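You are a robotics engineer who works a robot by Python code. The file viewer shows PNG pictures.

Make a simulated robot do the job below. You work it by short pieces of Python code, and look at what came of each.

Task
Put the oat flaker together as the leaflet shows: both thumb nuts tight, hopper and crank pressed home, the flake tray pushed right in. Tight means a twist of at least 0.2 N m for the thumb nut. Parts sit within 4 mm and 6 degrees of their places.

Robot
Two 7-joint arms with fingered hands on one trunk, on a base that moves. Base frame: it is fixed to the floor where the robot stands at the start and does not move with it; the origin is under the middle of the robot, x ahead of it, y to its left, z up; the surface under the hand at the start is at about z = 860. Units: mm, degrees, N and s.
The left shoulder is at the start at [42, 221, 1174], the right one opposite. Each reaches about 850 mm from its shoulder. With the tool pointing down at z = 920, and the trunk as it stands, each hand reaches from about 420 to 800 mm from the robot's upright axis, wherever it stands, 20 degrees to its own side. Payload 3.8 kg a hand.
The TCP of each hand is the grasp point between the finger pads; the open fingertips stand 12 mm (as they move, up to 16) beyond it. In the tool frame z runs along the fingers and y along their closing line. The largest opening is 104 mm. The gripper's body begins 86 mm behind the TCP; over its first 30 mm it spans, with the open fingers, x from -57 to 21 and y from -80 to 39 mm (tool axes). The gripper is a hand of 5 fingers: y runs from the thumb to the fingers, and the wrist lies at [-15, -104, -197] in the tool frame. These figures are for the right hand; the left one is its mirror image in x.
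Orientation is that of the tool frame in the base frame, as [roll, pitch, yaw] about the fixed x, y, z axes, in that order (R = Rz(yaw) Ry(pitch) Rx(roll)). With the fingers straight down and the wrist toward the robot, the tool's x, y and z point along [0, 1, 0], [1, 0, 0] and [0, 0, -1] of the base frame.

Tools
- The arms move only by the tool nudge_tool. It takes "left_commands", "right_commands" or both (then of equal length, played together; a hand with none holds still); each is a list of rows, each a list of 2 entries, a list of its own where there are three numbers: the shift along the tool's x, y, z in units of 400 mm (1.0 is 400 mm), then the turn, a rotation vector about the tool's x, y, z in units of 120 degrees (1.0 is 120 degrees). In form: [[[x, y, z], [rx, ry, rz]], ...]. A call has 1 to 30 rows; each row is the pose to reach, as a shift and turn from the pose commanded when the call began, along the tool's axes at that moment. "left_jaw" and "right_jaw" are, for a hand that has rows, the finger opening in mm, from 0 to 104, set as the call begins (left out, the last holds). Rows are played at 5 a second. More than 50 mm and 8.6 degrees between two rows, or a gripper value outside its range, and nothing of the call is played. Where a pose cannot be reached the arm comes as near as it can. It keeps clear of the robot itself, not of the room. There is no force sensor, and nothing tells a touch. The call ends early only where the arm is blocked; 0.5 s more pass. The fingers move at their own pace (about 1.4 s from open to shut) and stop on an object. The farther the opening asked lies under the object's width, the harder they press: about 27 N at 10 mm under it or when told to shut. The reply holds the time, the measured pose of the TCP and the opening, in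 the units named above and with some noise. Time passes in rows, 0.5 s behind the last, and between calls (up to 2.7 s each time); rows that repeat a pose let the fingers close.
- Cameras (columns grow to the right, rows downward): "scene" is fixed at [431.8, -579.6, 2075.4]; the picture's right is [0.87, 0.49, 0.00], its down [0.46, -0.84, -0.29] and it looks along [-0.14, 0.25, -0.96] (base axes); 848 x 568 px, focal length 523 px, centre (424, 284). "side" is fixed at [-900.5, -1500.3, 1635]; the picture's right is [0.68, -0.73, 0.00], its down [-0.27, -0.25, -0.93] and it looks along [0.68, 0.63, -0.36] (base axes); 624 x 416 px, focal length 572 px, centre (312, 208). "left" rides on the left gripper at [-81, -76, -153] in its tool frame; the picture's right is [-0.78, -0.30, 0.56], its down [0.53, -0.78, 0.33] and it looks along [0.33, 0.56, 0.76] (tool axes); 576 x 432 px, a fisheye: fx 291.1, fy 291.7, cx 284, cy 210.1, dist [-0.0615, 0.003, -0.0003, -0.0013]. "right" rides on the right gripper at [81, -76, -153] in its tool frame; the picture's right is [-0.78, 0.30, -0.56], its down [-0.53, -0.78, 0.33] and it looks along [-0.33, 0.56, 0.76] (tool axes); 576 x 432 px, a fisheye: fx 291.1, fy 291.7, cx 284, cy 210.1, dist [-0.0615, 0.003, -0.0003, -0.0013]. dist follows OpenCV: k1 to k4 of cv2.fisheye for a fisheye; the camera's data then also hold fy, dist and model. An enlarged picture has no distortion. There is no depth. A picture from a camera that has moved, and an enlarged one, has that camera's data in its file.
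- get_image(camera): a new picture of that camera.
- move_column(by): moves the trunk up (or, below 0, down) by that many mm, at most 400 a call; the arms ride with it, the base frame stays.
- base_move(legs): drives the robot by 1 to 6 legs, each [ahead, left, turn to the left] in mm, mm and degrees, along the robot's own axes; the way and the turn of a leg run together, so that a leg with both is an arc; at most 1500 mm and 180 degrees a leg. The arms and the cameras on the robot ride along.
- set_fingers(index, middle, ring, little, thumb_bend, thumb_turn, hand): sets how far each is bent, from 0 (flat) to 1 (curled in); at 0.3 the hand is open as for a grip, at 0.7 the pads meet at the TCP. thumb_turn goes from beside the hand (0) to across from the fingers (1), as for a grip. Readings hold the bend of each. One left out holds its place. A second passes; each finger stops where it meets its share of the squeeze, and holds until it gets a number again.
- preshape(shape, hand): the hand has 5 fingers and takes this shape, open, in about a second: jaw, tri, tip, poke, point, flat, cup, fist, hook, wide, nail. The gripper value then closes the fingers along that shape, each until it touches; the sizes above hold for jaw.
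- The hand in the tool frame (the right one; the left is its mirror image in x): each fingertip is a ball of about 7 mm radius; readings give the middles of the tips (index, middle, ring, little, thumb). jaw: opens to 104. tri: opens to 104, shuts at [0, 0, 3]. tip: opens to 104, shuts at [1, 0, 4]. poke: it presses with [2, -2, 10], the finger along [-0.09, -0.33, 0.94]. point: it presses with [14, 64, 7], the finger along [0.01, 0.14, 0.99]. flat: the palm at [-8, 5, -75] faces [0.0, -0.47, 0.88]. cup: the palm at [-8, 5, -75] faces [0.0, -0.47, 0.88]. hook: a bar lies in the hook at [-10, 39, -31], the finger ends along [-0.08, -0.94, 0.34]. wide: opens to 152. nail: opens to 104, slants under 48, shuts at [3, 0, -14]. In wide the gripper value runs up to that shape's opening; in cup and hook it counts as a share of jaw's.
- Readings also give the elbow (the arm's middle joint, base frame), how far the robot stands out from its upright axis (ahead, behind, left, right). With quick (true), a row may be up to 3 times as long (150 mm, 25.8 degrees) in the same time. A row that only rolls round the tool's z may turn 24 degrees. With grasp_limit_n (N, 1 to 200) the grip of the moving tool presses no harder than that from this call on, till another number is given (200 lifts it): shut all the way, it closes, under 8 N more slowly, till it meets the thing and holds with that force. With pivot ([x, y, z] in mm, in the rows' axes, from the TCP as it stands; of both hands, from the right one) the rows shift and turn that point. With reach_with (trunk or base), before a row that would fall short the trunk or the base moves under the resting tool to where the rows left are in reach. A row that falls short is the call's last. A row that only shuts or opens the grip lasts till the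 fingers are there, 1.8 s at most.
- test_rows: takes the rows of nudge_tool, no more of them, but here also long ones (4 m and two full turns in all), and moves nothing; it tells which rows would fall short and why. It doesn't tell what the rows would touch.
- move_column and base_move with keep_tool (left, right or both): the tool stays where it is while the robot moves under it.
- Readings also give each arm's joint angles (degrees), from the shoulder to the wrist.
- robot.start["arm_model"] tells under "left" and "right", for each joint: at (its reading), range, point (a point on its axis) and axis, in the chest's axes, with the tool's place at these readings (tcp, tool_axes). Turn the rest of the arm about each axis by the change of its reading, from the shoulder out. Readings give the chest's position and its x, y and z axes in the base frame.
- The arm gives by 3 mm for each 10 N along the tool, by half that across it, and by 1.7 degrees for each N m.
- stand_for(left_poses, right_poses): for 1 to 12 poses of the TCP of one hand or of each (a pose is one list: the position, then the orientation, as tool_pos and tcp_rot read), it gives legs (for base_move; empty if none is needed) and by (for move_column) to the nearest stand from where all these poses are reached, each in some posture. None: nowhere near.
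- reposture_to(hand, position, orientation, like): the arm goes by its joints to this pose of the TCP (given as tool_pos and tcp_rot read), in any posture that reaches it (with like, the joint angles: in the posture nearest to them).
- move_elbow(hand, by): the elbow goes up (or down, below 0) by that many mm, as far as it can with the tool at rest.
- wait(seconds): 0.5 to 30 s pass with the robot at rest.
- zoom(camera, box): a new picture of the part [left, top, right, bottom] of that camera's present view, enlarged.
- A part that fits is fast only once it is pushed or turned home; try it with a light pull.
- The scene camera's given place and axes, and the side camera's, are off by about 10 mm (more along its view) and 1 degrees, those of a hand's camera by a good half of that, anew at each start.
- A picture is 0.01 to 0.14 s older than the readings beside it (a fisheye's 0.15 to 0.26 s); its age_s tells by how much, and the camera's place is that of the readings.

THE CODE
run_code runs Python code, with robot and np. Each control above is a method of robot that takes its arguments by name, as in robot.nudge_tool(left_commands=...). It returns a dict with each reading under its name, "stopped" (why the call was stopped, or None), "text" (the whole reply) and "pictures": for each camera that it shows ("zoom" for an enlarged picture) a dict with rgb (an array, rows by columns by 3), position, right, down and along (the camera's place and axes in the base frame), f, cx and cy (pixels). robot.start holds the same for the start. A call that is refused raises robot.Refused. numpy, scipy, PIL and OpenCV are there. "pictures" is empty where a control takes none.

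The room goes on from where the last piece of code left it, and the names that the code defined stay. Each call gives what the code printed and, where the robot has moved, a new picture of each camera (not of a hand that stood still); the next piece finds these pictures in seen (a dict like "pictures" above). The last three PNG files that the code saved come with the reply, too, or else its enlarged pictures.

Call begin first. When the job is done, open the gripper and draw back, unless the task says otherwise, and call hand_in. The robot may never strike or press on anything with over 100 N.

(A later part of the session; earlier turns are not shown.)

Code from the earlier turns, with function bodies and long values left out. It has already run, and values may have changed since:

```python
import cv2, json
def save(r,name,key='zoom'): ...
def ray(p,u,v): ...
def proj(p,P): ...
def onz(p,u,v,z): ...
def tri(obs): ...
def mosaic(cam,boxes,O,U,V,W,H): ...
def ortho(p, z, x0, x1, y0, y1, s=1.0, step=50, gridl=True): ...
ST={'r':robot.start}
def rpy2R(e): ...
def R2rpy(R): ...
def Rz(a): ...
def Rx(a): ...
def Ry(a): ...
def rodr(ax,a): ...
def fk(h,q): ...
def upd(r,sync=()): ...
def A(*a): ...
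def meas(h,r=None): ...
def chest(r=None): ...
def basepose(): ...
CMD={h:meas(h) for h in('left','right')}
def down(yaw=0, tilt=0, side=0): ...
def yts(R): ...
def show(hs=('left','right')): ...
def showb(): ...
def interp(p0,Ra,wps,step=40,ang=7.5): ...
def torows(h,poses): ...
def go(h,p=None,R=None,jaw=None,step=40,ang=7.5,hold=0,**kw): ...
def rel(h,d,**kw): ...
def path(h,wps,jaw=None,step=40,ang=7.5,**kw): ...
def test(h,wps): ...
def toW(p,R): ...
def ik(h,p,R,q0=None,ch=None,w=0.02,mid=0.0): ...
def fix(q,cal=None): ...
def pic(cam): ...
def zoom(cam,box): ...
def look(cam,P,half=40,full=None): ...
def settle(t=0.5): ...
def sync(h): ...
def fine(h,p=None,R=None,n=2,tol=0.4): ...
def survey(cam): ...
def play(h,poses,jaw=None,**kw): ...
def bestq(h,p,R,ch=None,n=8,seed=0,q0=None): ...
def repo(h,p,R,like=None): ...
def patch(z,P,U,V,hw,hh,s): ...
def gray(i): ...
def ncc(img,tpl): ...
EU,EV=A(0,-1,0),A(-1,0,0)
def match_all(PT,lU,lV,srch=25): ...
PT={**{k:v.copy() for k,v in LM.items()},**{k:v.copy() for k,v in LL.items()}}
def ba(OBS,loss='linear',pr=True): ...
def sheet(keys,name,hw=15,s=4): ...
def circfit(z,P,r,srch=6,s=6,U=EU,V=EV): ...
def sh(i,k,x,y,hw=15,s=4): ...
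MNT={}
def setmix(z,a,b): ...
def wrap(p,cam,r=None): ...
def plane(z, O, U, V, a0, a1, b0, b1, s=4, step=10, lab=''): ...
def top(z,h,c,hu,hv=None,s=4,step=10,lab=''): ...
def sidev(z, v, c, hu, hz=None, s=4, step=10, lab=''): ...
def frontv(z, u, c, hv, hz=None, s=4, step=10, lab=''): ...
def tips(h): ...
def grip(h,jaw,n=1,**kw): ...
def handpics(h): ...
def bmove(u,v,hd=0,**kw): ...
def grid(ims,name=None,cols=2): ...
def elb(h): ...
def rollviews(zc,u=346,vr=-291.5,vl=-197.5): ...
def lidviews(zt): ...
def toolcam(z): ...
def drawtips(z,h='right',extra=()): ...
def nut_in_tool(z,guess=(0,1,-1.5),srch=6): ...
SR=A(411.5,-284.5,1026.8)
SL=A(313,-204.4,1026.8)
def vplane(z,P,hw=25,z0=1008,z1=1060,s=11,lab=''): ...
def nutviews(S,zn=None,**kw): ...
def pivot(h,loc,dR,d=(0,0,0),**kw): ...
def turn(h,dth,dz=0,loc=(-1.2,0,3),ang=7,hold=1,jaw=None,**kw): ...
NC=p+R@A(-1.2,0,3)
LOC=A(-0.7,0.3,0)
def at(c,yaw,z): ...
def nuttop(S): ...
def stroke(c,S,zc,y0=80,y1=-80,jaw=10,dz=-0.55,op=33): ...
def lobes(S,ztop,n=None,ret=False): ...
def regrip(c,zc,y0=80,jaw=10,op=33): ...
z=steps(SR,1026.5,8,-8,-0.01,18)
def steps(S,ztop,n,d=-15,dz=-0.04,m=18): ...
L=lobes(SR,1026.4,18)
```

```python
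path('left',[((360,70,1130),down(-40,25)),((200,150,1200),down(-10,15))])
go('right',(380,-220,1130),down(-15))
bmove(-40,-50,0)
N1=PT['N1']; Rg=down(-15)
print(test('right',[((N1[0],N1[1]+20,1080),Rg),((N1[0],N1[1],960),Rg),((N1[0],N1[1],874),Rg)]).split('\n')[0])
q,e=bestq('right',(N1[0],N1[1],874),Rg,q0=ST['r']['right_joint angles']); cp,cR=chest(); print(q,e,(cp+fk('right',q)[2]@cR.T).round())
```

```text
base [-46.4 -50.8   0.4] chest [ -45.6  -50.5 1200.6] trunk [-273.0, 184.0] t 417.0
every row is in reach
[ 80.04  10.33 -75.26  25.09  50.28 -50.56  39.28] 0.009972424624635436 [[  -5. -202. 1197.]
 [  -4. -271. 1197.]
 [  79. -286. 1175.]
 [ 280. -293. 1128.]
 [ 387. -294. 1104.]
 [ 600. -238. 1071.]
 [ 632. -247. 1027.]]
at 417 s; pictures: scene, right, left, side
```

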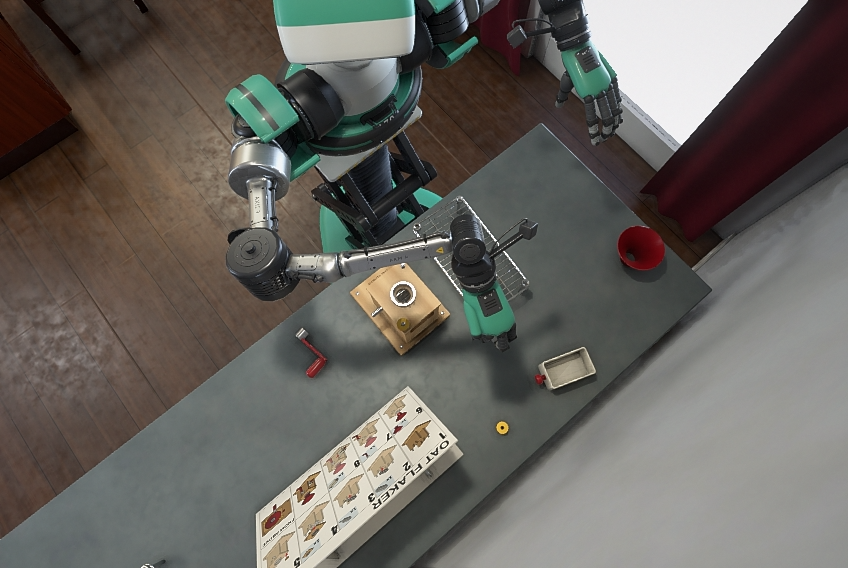

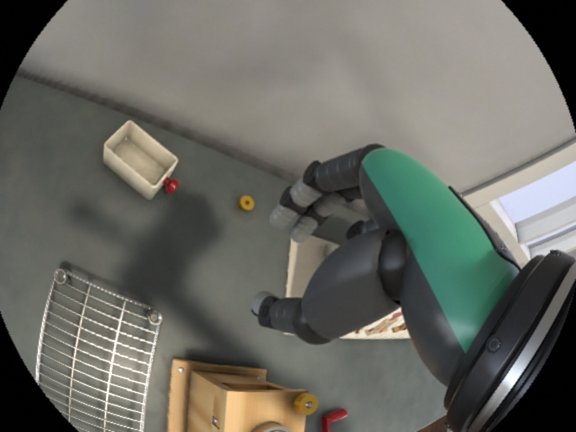

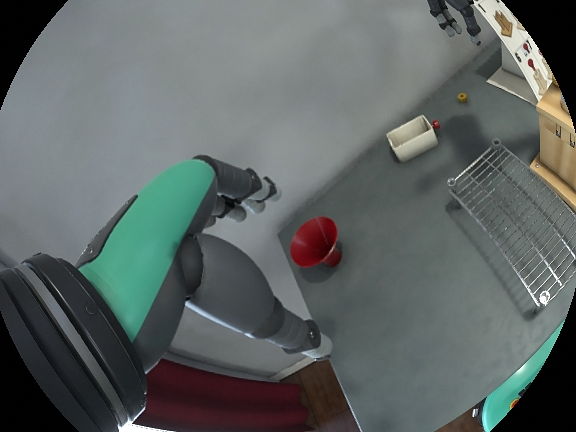

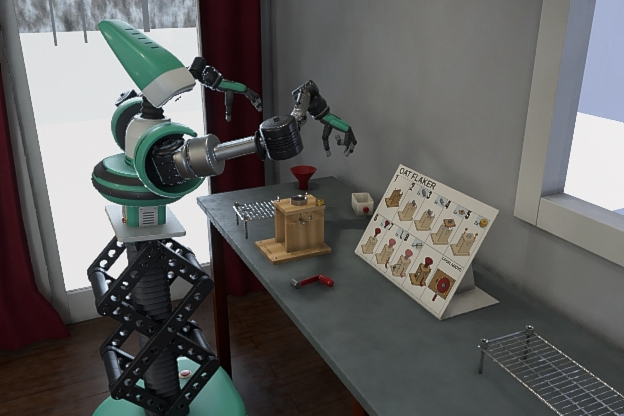

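```python
def armpts(h):
    cp,cR=chest(); return (cp+fk(h,ST['r'][h+'_joint angles'])[2]@cR.T).round()[3:6].tolist()
go('right',(N1[0]-20,N1[1]+25,1030),Rg); print(armpts('right'))
go('right',(N1[0],N1[1],950),Rg,step=20); print(armpts('right'))
go('right',(N1[0],N1[1],905),Rg,step=15); settle(); print(armpts('right')); show('right')
z=look('right',N1,40); Q,c=circfit(z,N1,12.8,6); qt=z['tR'].T@(Q-z['tp']); print(Q,c,'in tool',qt)
q=toolcam(z); Qt,c=circfit(q,A(0,0,meas('right')[0][2]-875),12.8,6,U=A(1,0,0),V=A(0,1,0)); print(Qt,c)
grid([drawtips(z,extra=[Qt])],cols=1)
```

```text
[[279.0, -347.0, 1215.0], [385.0, -322.0, 1220.0], [579.0, -213.0, 1227.0]]
[[284.0, -326.0, 1174.0], [392.0, -317.0, 1165.0], [600.0, -239.0, 1146.0]]
[[283.0, -312.0, 1152.0], [391.0, -308.0, 1135.0], [600.0, -238.0, 1102.0]]
right pos [ 704.3 -252.   903.3] yts [-14.7  -0.1  -0.3] open 40.6 err [-0.6 -1.1 -1.7] [-0.3  0.2  0.3] q [86, 14, -91, 32, 63, -52, 44]
[ 705.75 -250.43  875.19] 11.848672471858091 in tool [ 2.08  1.04 28.1 ]
[ 1.83  0.67 28.3 ] 12.067679391914885
at 422 s; pictures: scene, right, side, p045.png
```

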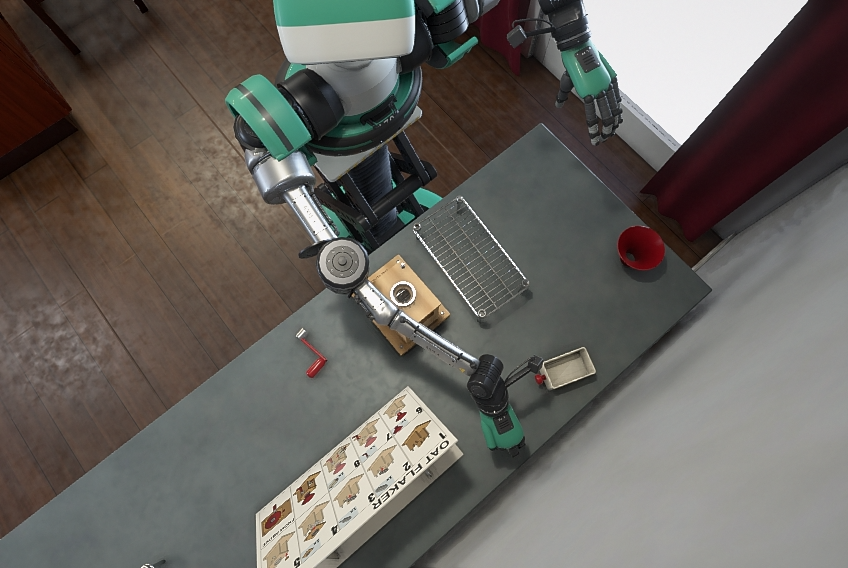

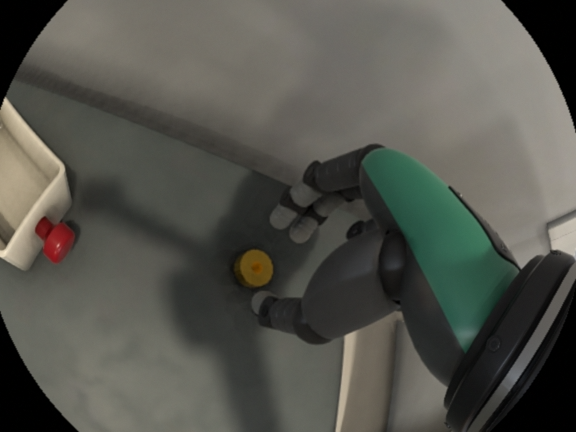

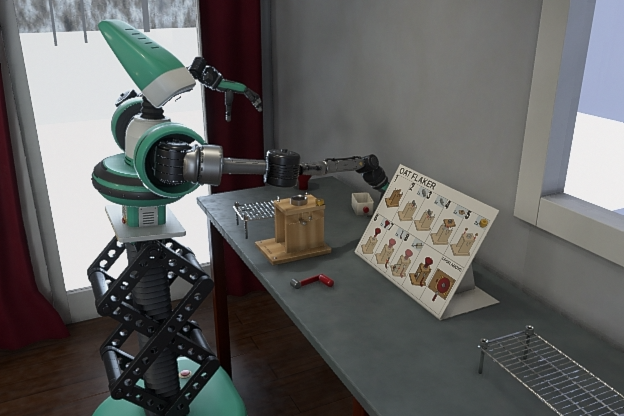

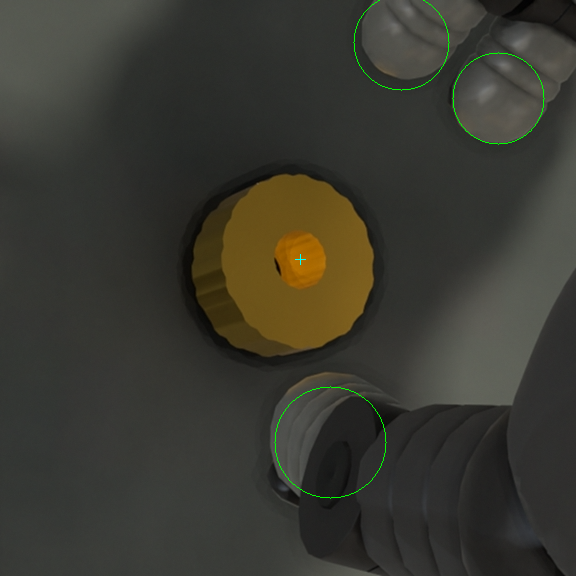

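```python
p,R=CMD['right']; d=R@A(2.0,-0.2,0)
go('right',p+d+A(0,0,-20),step=7); rel('right',(0,0,-10.3),step=4,hold=1); show('right'); print(armpts('right'))
z=look('right',N1,40); print(circfit(toolcam(z),A(0,1,-1.5),12.8,6,U=A(1,0,0),V=A(0,1,0)))
grip('right',12,2); tips('right')
rel('right',(0,0,30),step=6,hold=1); tips('right')
p,R=meas('right'); z2=look('right',p,40); print(circfit(toolcam(z2),A(0,1,-1.5),12.8,6,U=A(1,0,0),V=A(0,1,0)))
grid([drawtips(z,extra=[(0,1,-1.5)]),drawtips(z2,extra=[(0,1,-1.5)]),look('left',p,40)],cols=3)
```

```text
right pos [ 704.5 -249.5  873.5] yts [-14.7  -0.1  -0.3] open 40.6 err [-0.7 -0.6 -1.2] [-0.3  0.2  0.3] q [83, 10, -90, 25, 63, -48, 41]
[[283.0, -292.0, 1138.0], [389.0, -294.0, 1115.0], [600.0, -237.0, 1072.0]]
(array([ 0.17,  0.67, -1.5 ]), np.float64(11.261270482405363))
right tri open 17.5 bend [0.64, 0.63, 1.0, 1.0, 0.64, 1.0] tips [[8.6, 14.8, 2.8], [-9.1, 17.1, 3.0], [-25.1, -6.8, -62.9], [-36.1, -7.0, -68.6], [0.5, -16.0, 2.9]]
right tri open 17.2 bend [0.64, 0.62, 1.0, 1.0, 0.64, 1.0] tips [[7.8, 14.6, 2.2], [-9.3, 17.3, 4.9], [-25.0, -4.0, -65.6], [-37.1, -5.5, -70.3], [-1.2, -15.8, 3.4]]
(array([-0.67,  1.5 , -1.5 ]), np.float64(7.8110295034399515))
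at 427 s; pictures: scene, right, side, p046.png
```

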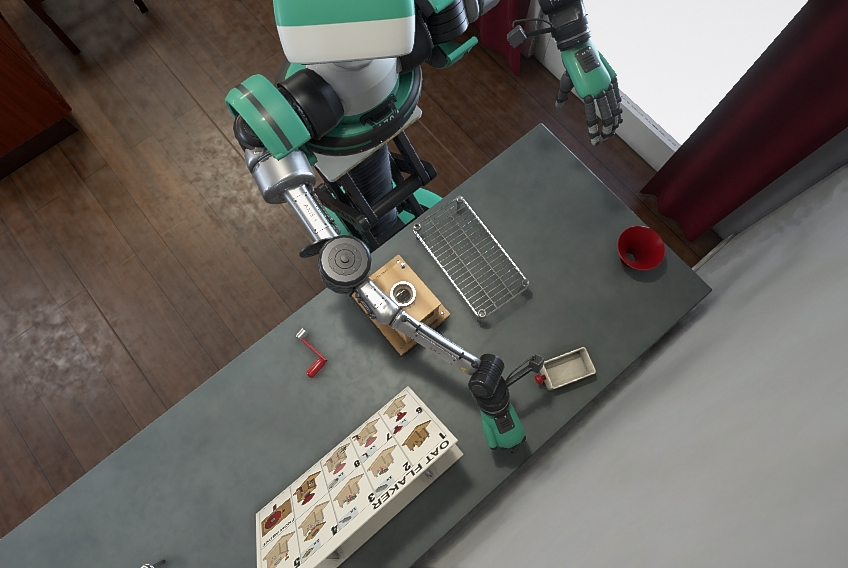

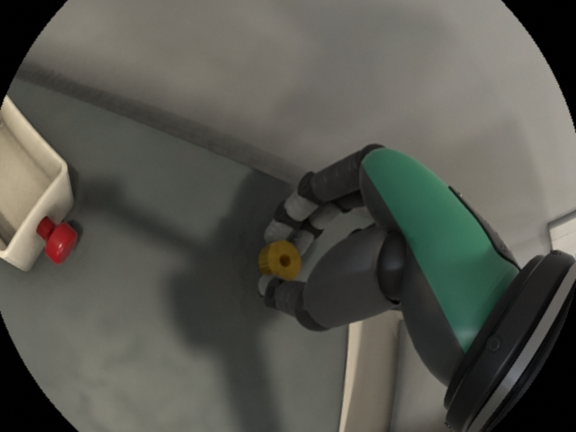

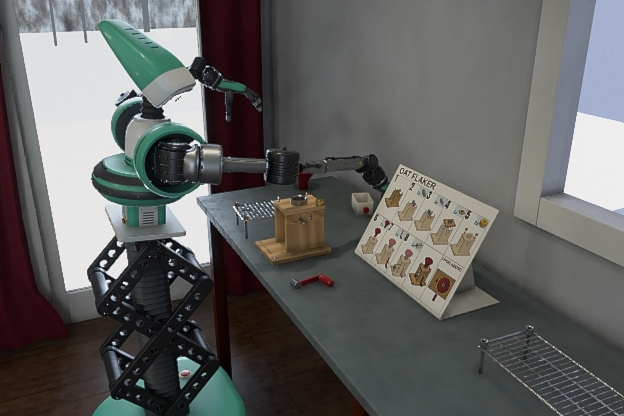

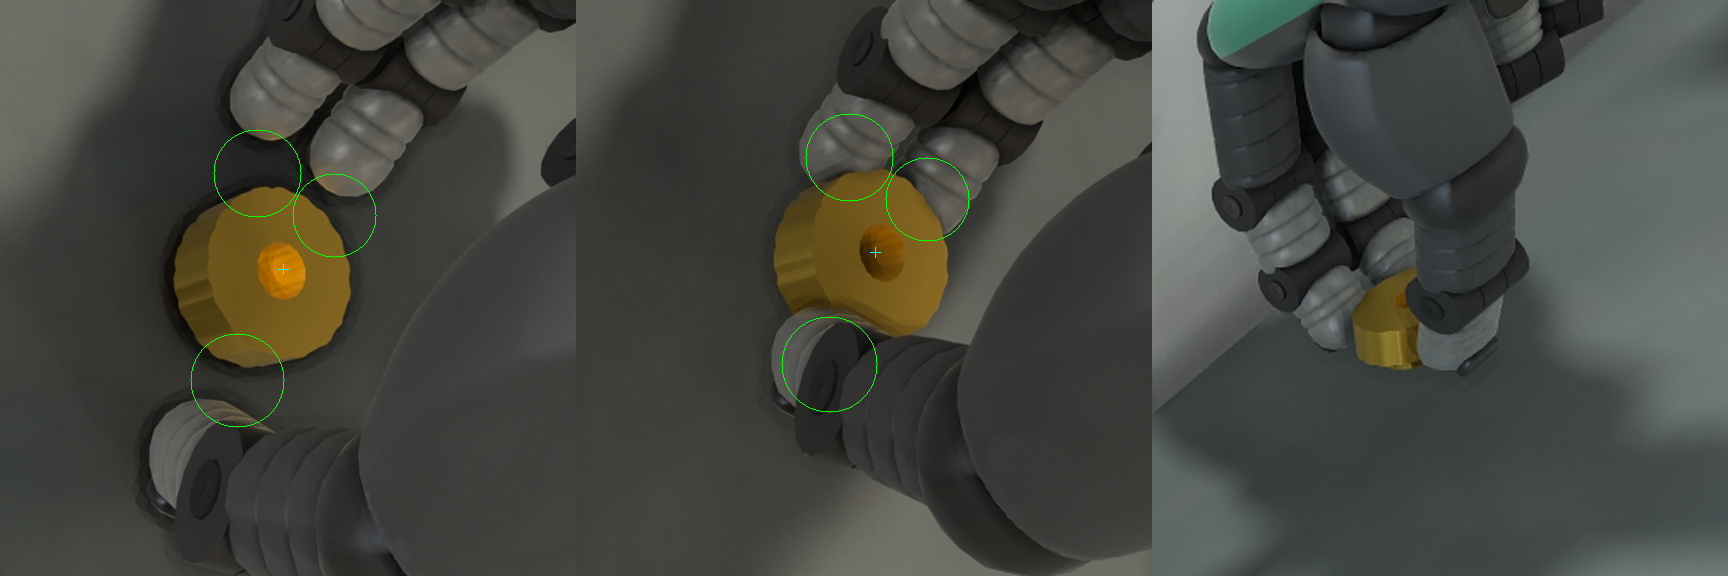

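```python
go('right',(N1[0]-20,N1[1]+25,1030),Rg,step=20); go('right',(570,-200,1120),Rg,step=25)
bmove(-295,-20,0)
path('left',[((262,150,1120),down(-40,25)),((442,10,1020),down(-60,35))]); show('left')
go('right',SL+A(0,0,70),down(0),step=25,ang=6)
print(test('right',[(SL+A(0,0,15),down(y)) for y in (40,80,40,10,-20,-50,-80)]).split('\n')[0])
go('right',SL+A(0,0,24),down(0),step=10); settle(); show('right'); tips('right')
zr,zl,zd=nutviews(SL)
```

```text
base [-292.6  -20.6    0.6] chest [-294.6  -21.  1196.3] trunk [-269.0, 188.0] t 433.6
left pos [ 443.4   10.2 1019.9] yts [-60.2  35.1   0.2] open 103.9 err [ 1.4  0.2 -0.1] [ 0.  -0.2 -0.1] q [82, 11, -63, 27, 130, -50, -76]
every row is in reach
right pos [ 313.1 -204.9 1049.7] yts [0.1 0.3 0.1] open 19.1 err [ 0.1 -0.5 -1.1] [ 0.1 -0.3  0.1] q [102, 48, -90, 95, 67, -70, 51]
right tri open 19.1 bend [0.65, 0.63, 1.0, 1.0, 0.63, 1.0] tips [[8.1, 14.0, 2.7], [-8.3, 16.6, 4.1], [-25.0, -4.0, -65.6], [-37.1, -5.5, -70.3], [-1.3, -15.9, 3.1]]
at 440 s; pictures: scene, right, left, side, p047.png
```

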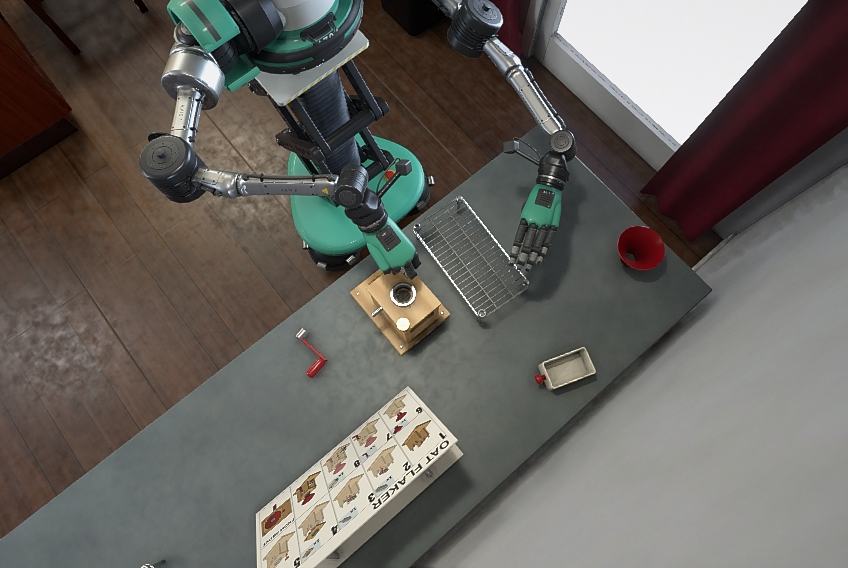

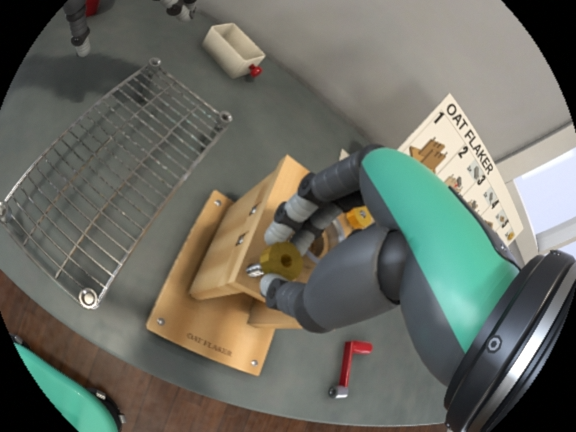

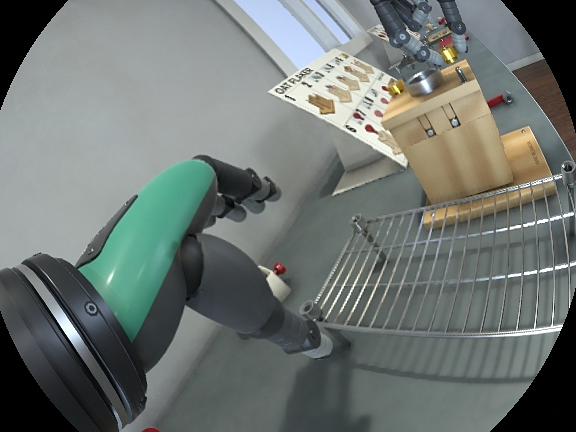

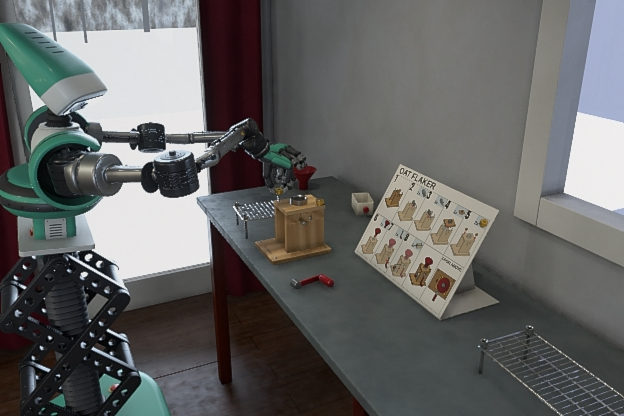

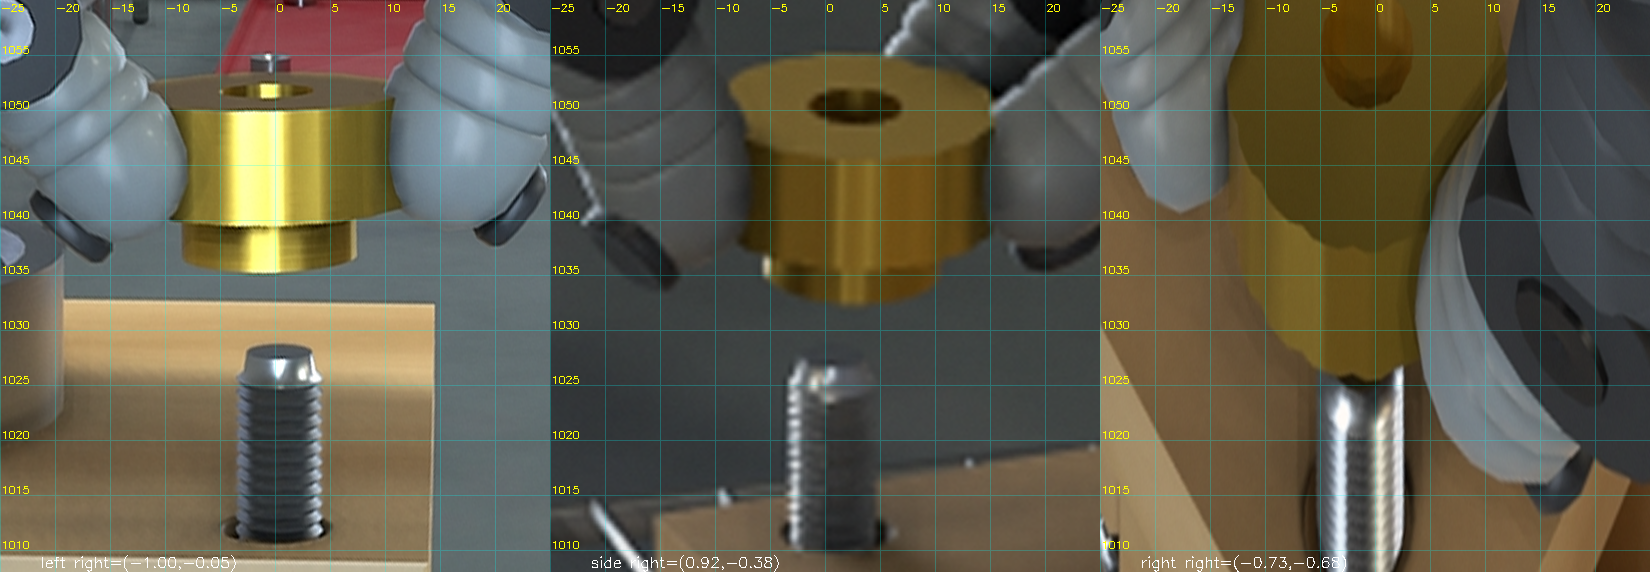

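```python
rel('right',(-0.9,2.0,-6),step=2,hold=1); show('right')
zr,zl,zd=nutviews(SL)
```

```text
right pos [ 312.8 -203.6 1045.4] yts [0.1 0.3 0.1] open 16.6 err [ 0.7 -1.2  0.6] [ 0.1 -0.3  0.1] q [101, 48, -90, 95, 66, -69, 52]
at 442 s; pictures: scene, right, side, p048.png
```

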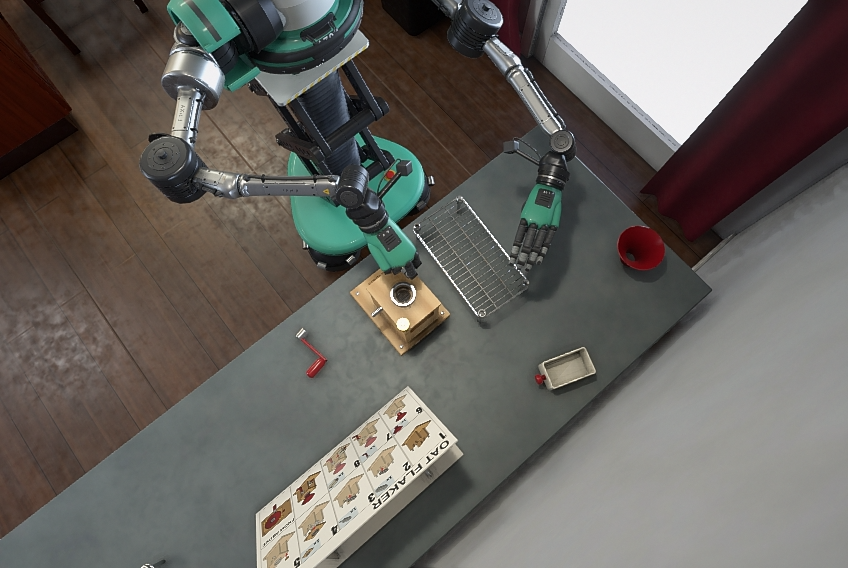

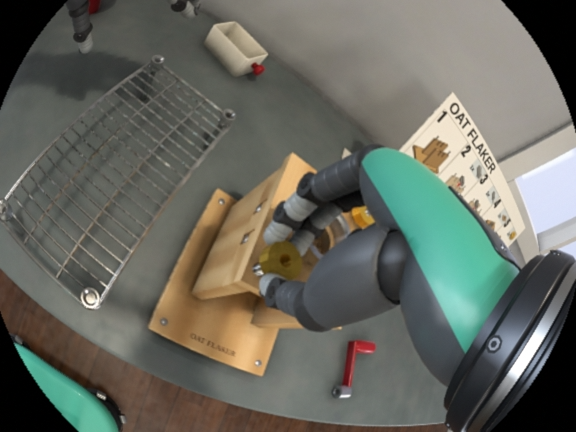

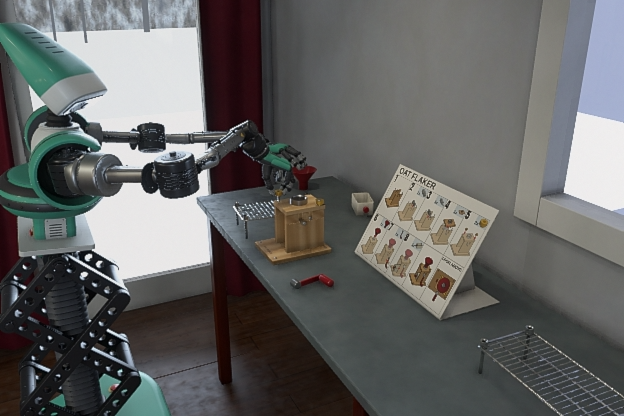

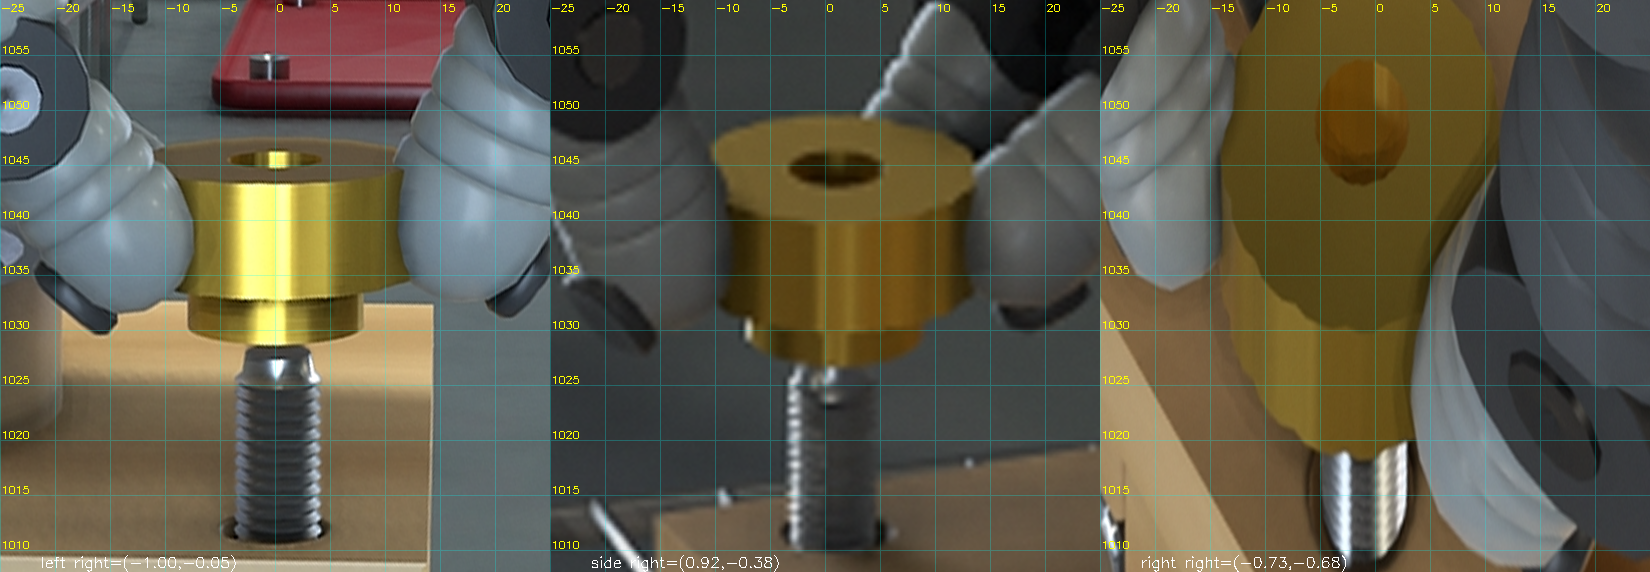

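```python
rel('right',(-0.2,0,-7),step=1.2,hold=1); show('right')
rel('right',(0,0,-8),step=1.2,hold=1); show('right'); tips('right')
zr,zl,zd=nutviews(SL,z0=1003,z1=1050)
```

```text
right pos [ 311.2 -203.  1034.8] yts [0.1 0.3 0.2] open 17.2 err [-0.7 -0.6 -3. ] [ 0.2 -0.3  0.1] q [102, 49, -92, 96, 66, -68, 52]
right pos [ 313.6 -203.3 1030.6] yts [ 0.2  0.2 -0.1] open 17.8 err [ 1.7 -0.9  0.8] [-0.1 -0.2  0.2] q [102, 49, -93, 96, 66, -67, 53]
right tri open 17.8 bend [0.65, 0.63, 1.0, 1.0, 0.64, 1.0] tips [[7.9, 13.7, 3.8], [-7.8, 16.1, 3.5], [-25.0, -4.0, -65.6], [-37.1, -5.5, -70.3], [-1.3, -15.9, 3.1]]
at 445 s; pictures: scene, right, side, p049.png
```

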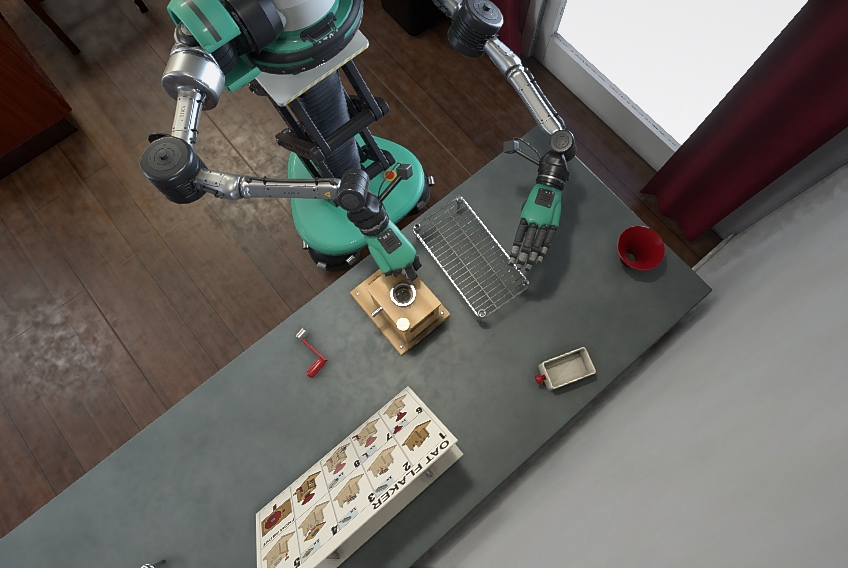

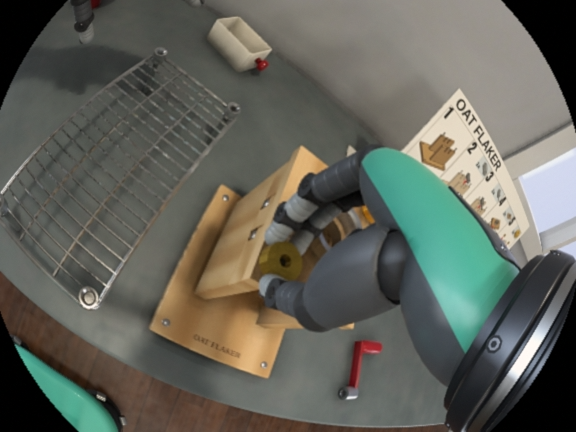

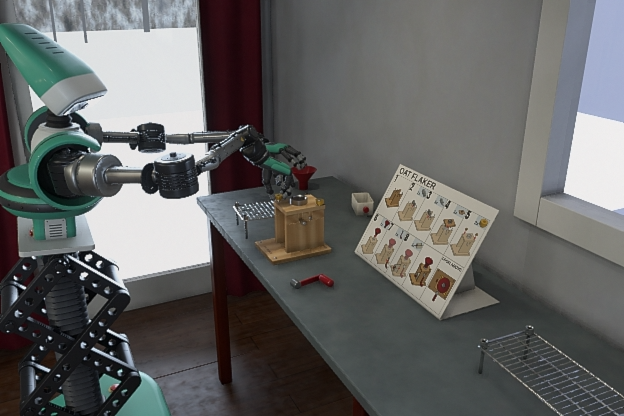

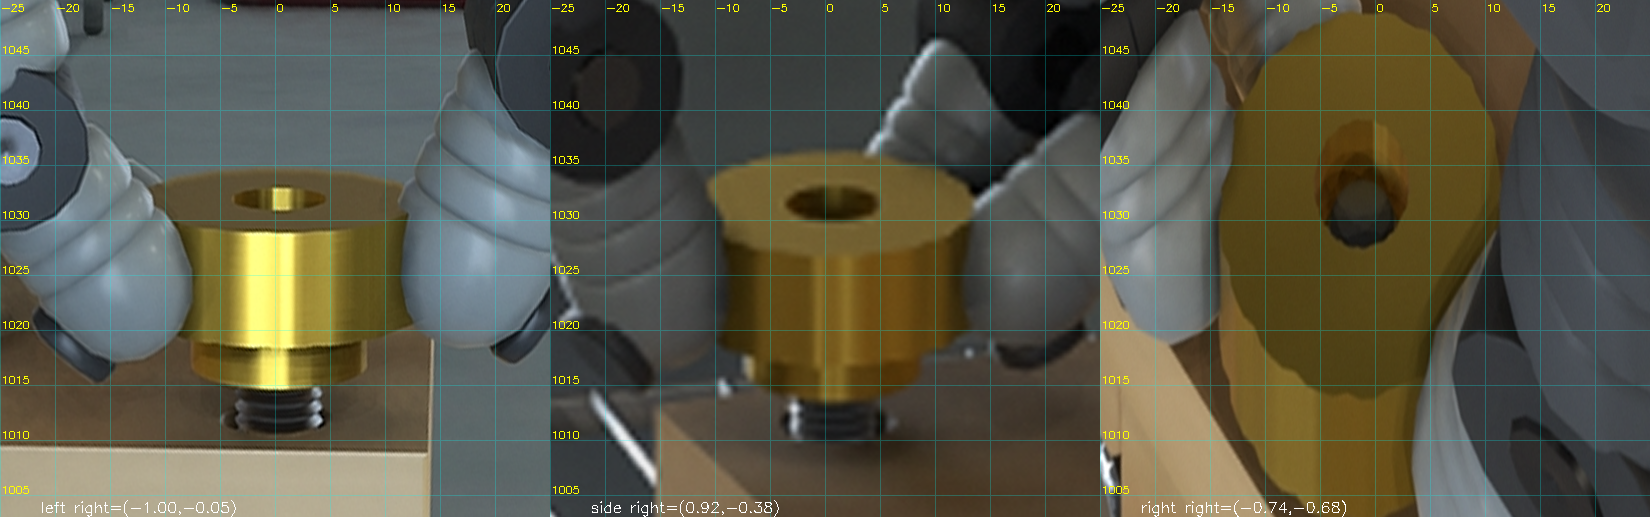

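```python
p,R=CMD['right']; NC2=p+R@A(-1.5,0.8,3); print(NC2)
turn('right',-80,-0.3,loc=(-1.5,0.8,3)); show('right')
ims=[stroke(NC2,SL,1031.0-0.55*i) for i in range(3)]
grid(ims,cols=3)
```

```text
[ 312.7 -203.9 1026.8]
right pos [ 314.3 -205.2 1029.7] yts [-80.1   0.2   0.1] open 17.8 err [ 0.3 -2.3  0.2] [-0.2 -0.1 -0.1] q [102, 21, -95, 66, 64, -111, 120]
stroke z 1031.0 err at grip [-0.5 -0.5 -2.7] open 17.9 18.1 end err [ 0.4 -0.6 -1.5] lag -0.1 ok True q [106, 21, -102, 67, 71, -107, 121]
stroke z 1030.45 err at grip [ 0.8 -1.5 -1.5] open 15.5 17.3 end err [ 2.3 -1.4  0.5] lag -0.1 ok True q [106, 21, -102, 67, 71, -107, 121]
stroke z 1029.9 err at grip [ 0.9  0.6 -0.6] open 16.3 16.4 end err [ 0.9 -0.  -0.4] lag -0.1 ok True q [105, 21, -101, 67, 70, -108, 121]
at 489 s; pictures: scene, right, side, p050.png
```

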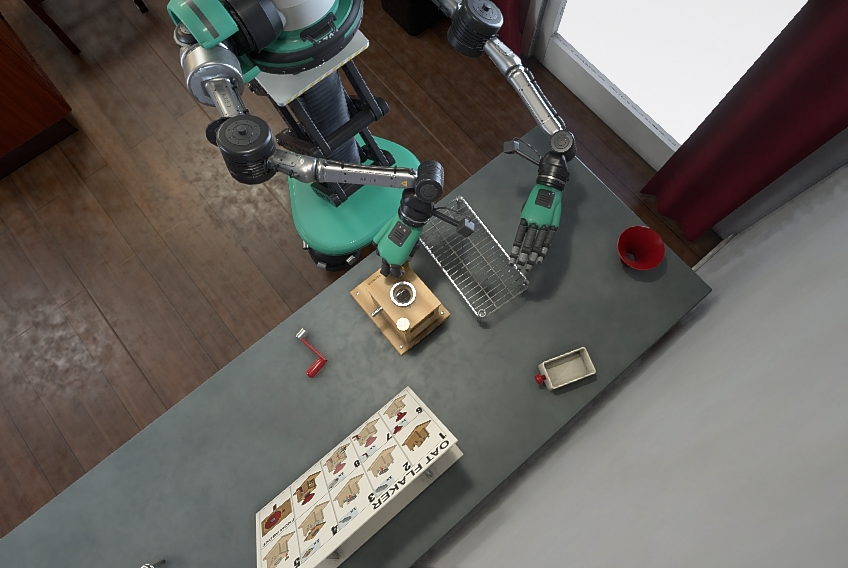

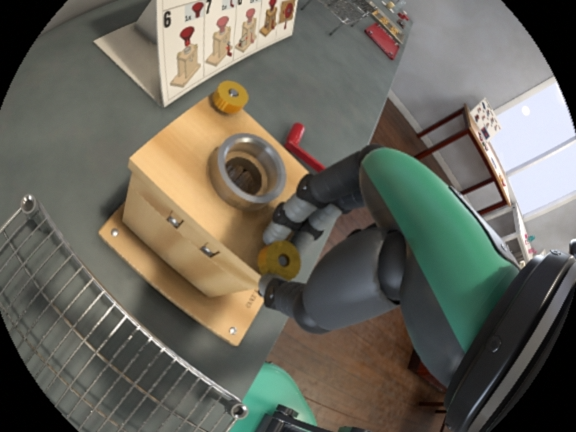

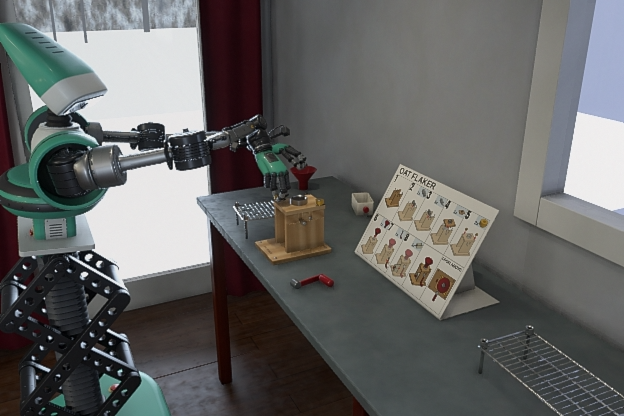

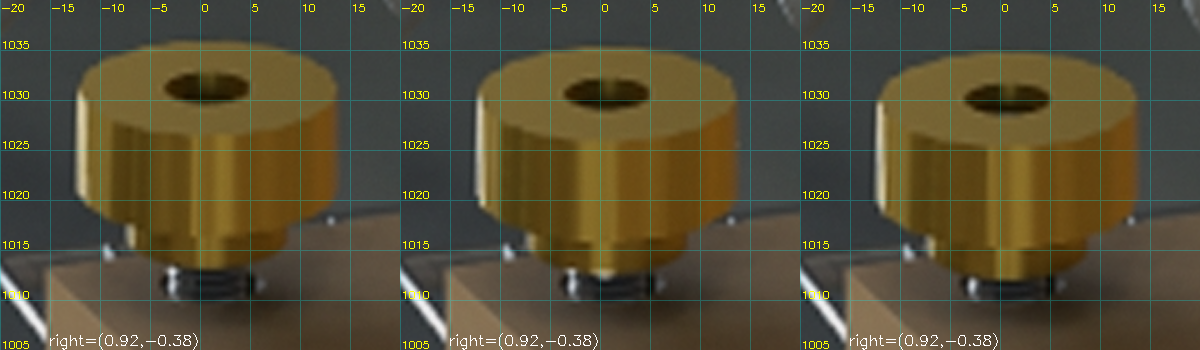

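```python
ims=[stroke(NC2,SL,z) for z in (1029.4,1028.8,1028.3,1027.8,1027.3)]
grid(ims,cols=5)
```

```text
stroke z 1029.4 err at grip [ 1.8  0.3 -1.5] open 20.3 18.2 end err [ 2.4 -0.3 -0.8] lag -0.2 ok True q [106, 21, -102, 66, 71, -107, 121]
stroke z 1028.8 err at grip [ 0.4 -1.2 -3.1] open 15.7 16.3 end err [ 1.5  0.6 -0.2] lag 0.1 ok True q [106, 21, -102, 67, 72, -107, 121]
stroke z 1028.3 err at grip [ 1.3  0.1 -0.3] open 17.4 16.5 end err [ 2.6 -1.6 -1.2] lag -0.0 ok True q [107, 20, -105, 66, 73, -106, 122]
stroke z 1027.8 err at grip [ 0.3  0.2 -1.4] open 19.3 18.3 end err [ 0.2 -0.7 -1.2] lag 0.1 ok True q [107, 20, -104, 66, 73, -106, 121]
stroke z 1027.3 err at grip [-0.2 -0.3 -0.3] open 17.7 18.4 end err [ 2.1  0.3 -0.3] lag -0.1 ok True q [106, 20, -103, 66, 72, -106, 122]
at 557 s; pictures: scene, side, p051.png
```

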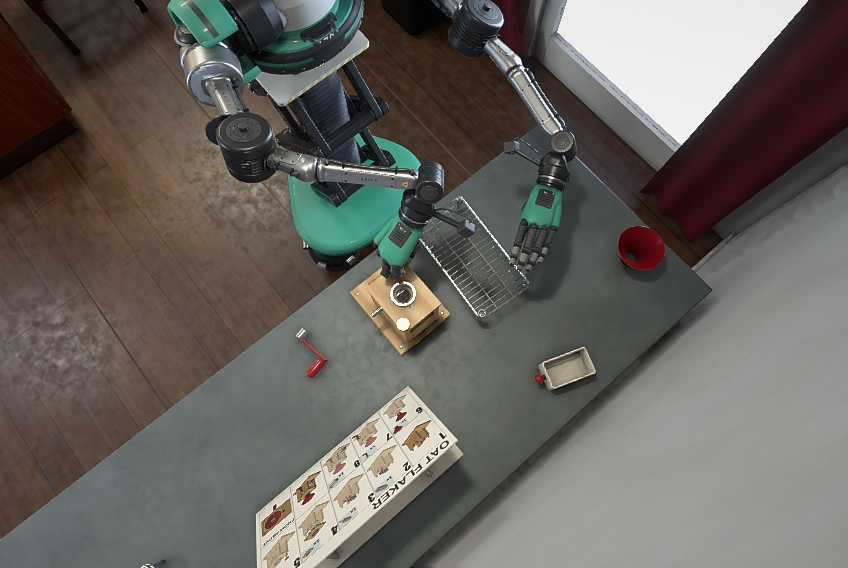

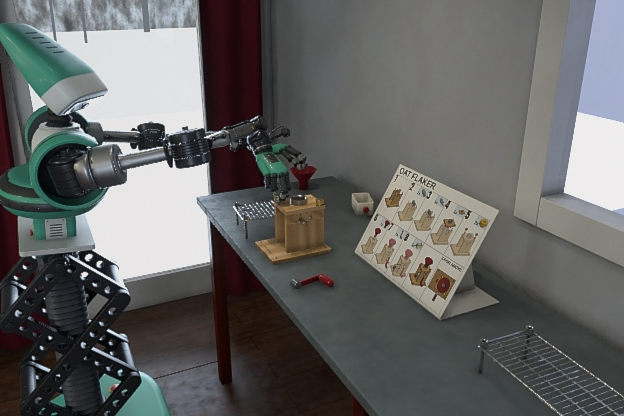

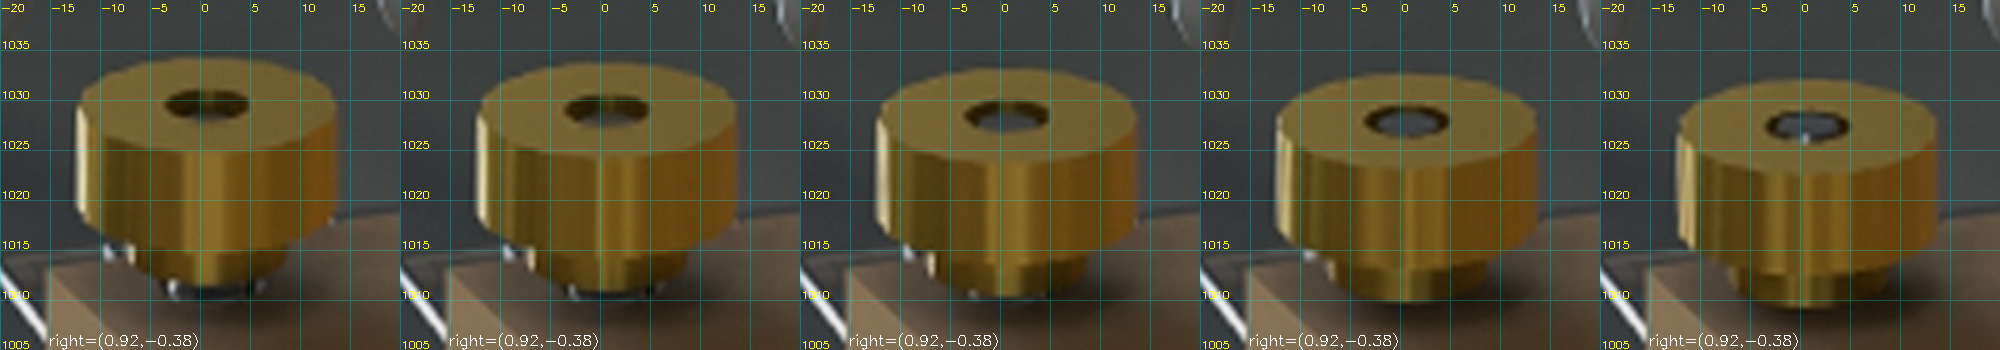

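```python
def tighten(S,ztop,n,d=-8,stop=0.8):
    ims=[]
    for i in range(n):
        turn('right',d,-0.005,loc=LOC,ang=4); p,R=meas('right'); y=yts(CMD['right'][1])[0]; L=lobes(S,ztop,18)
        t=np.array(ST['r']['right_fingertips'])[[0,1,4],:2].round().astype(int).tolist()
        lagc=yts(L[4]['Mg']@MNT['right'][1].T)[0]-y; lag=yts(R)[0]-y
        print('yaw',round(y),'lag',round(lag,2),round(lagc,2),'err',(p-CMD['right'][0]).round(1),'open',ST['r']['right_opening'],'lobes',L[:4],t)
        if (lag+lagc)/2>stop or abs(t[2][0])>5: break
    return L[4]
regrip(NC2,1026.9,80,jaw=10); turn('right',-60,-0.2,loc=LOC); print(lobes(SL,1026.7,18)[:4]); show('right')
z=tighten(SL,1026.6,8,-8,0.7)
grid([top(z,1026.5,SL,20,20,12,5),nuttop(SL)],cols=2)
```

```text
(18, -7.2, 0.055, 261)
right pos [ 311.9 -206.  1025.5] yts [20.1  0.2 -0.1] open 17.9 err [-0.2 -2.6 -1.2] [-0.  -0.2  0.1] q [106, 51, -100, 92, 81, -54, 26]
yaw 12 lag -0.0 0.06 err [-0.3 -2.6 -1.2] open 17.9 lobes (18, 4.5, 0.06, 261) [[8, 15], [-9, 17], [0, -16]]
yaw 4 lag 0.1 -0.14 err [-0.3 -2.4 -1.3] open 17.8 lobes (18, -3.4, 0.072, 248) [[8, 15], [-9, 17], [0, -16]]
yaw -4 lag -0.1 0.07 err [-0.3 -2.6 -1.3] open 17.9 lobes (18, 6.8, 0.069, 262) [[8, 15], [-9, 15], [1, -16]]
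yaw -12 lag 0.2 0.2 err [-0.5 -2.7 -1.3] open 17.9 lobes (18, -0.4, 0.067, 248) [[8, 15], [-9, 16], [1, -16]]
yaw -20 lag -0.1 -0.22 err [ 0.7  0.8 -1. ] open 17.6 lobes (18, -8.2, 0.071, 252) [[8, 15], [-10, 15], [0, -15]]
yaw -28 lag 0.2 0.17 err [ 0.4  0.6 -1.2] open 17.5 lobes (18, 2.8, 0.055, 235) [[8, 15], [-9, 16], [1, -14]]
yaw -36 lag 0.0 0.0 err [ 0.8  1.1 -1. ] open 17.5 lobes (18, -5.6, 0.063, 224) [[8, 14], [-10, 16], [0, -16]]
yaw -44 lag 0.3 0.3 err [ 0.9 -0.3 -0.3] open 17.5 lobes (18, 7.7, 0.047, 224) [[8, 14], [-10, 16], [0, -16]]
at 574 s; pictures: scene, right, side, p052.png
```

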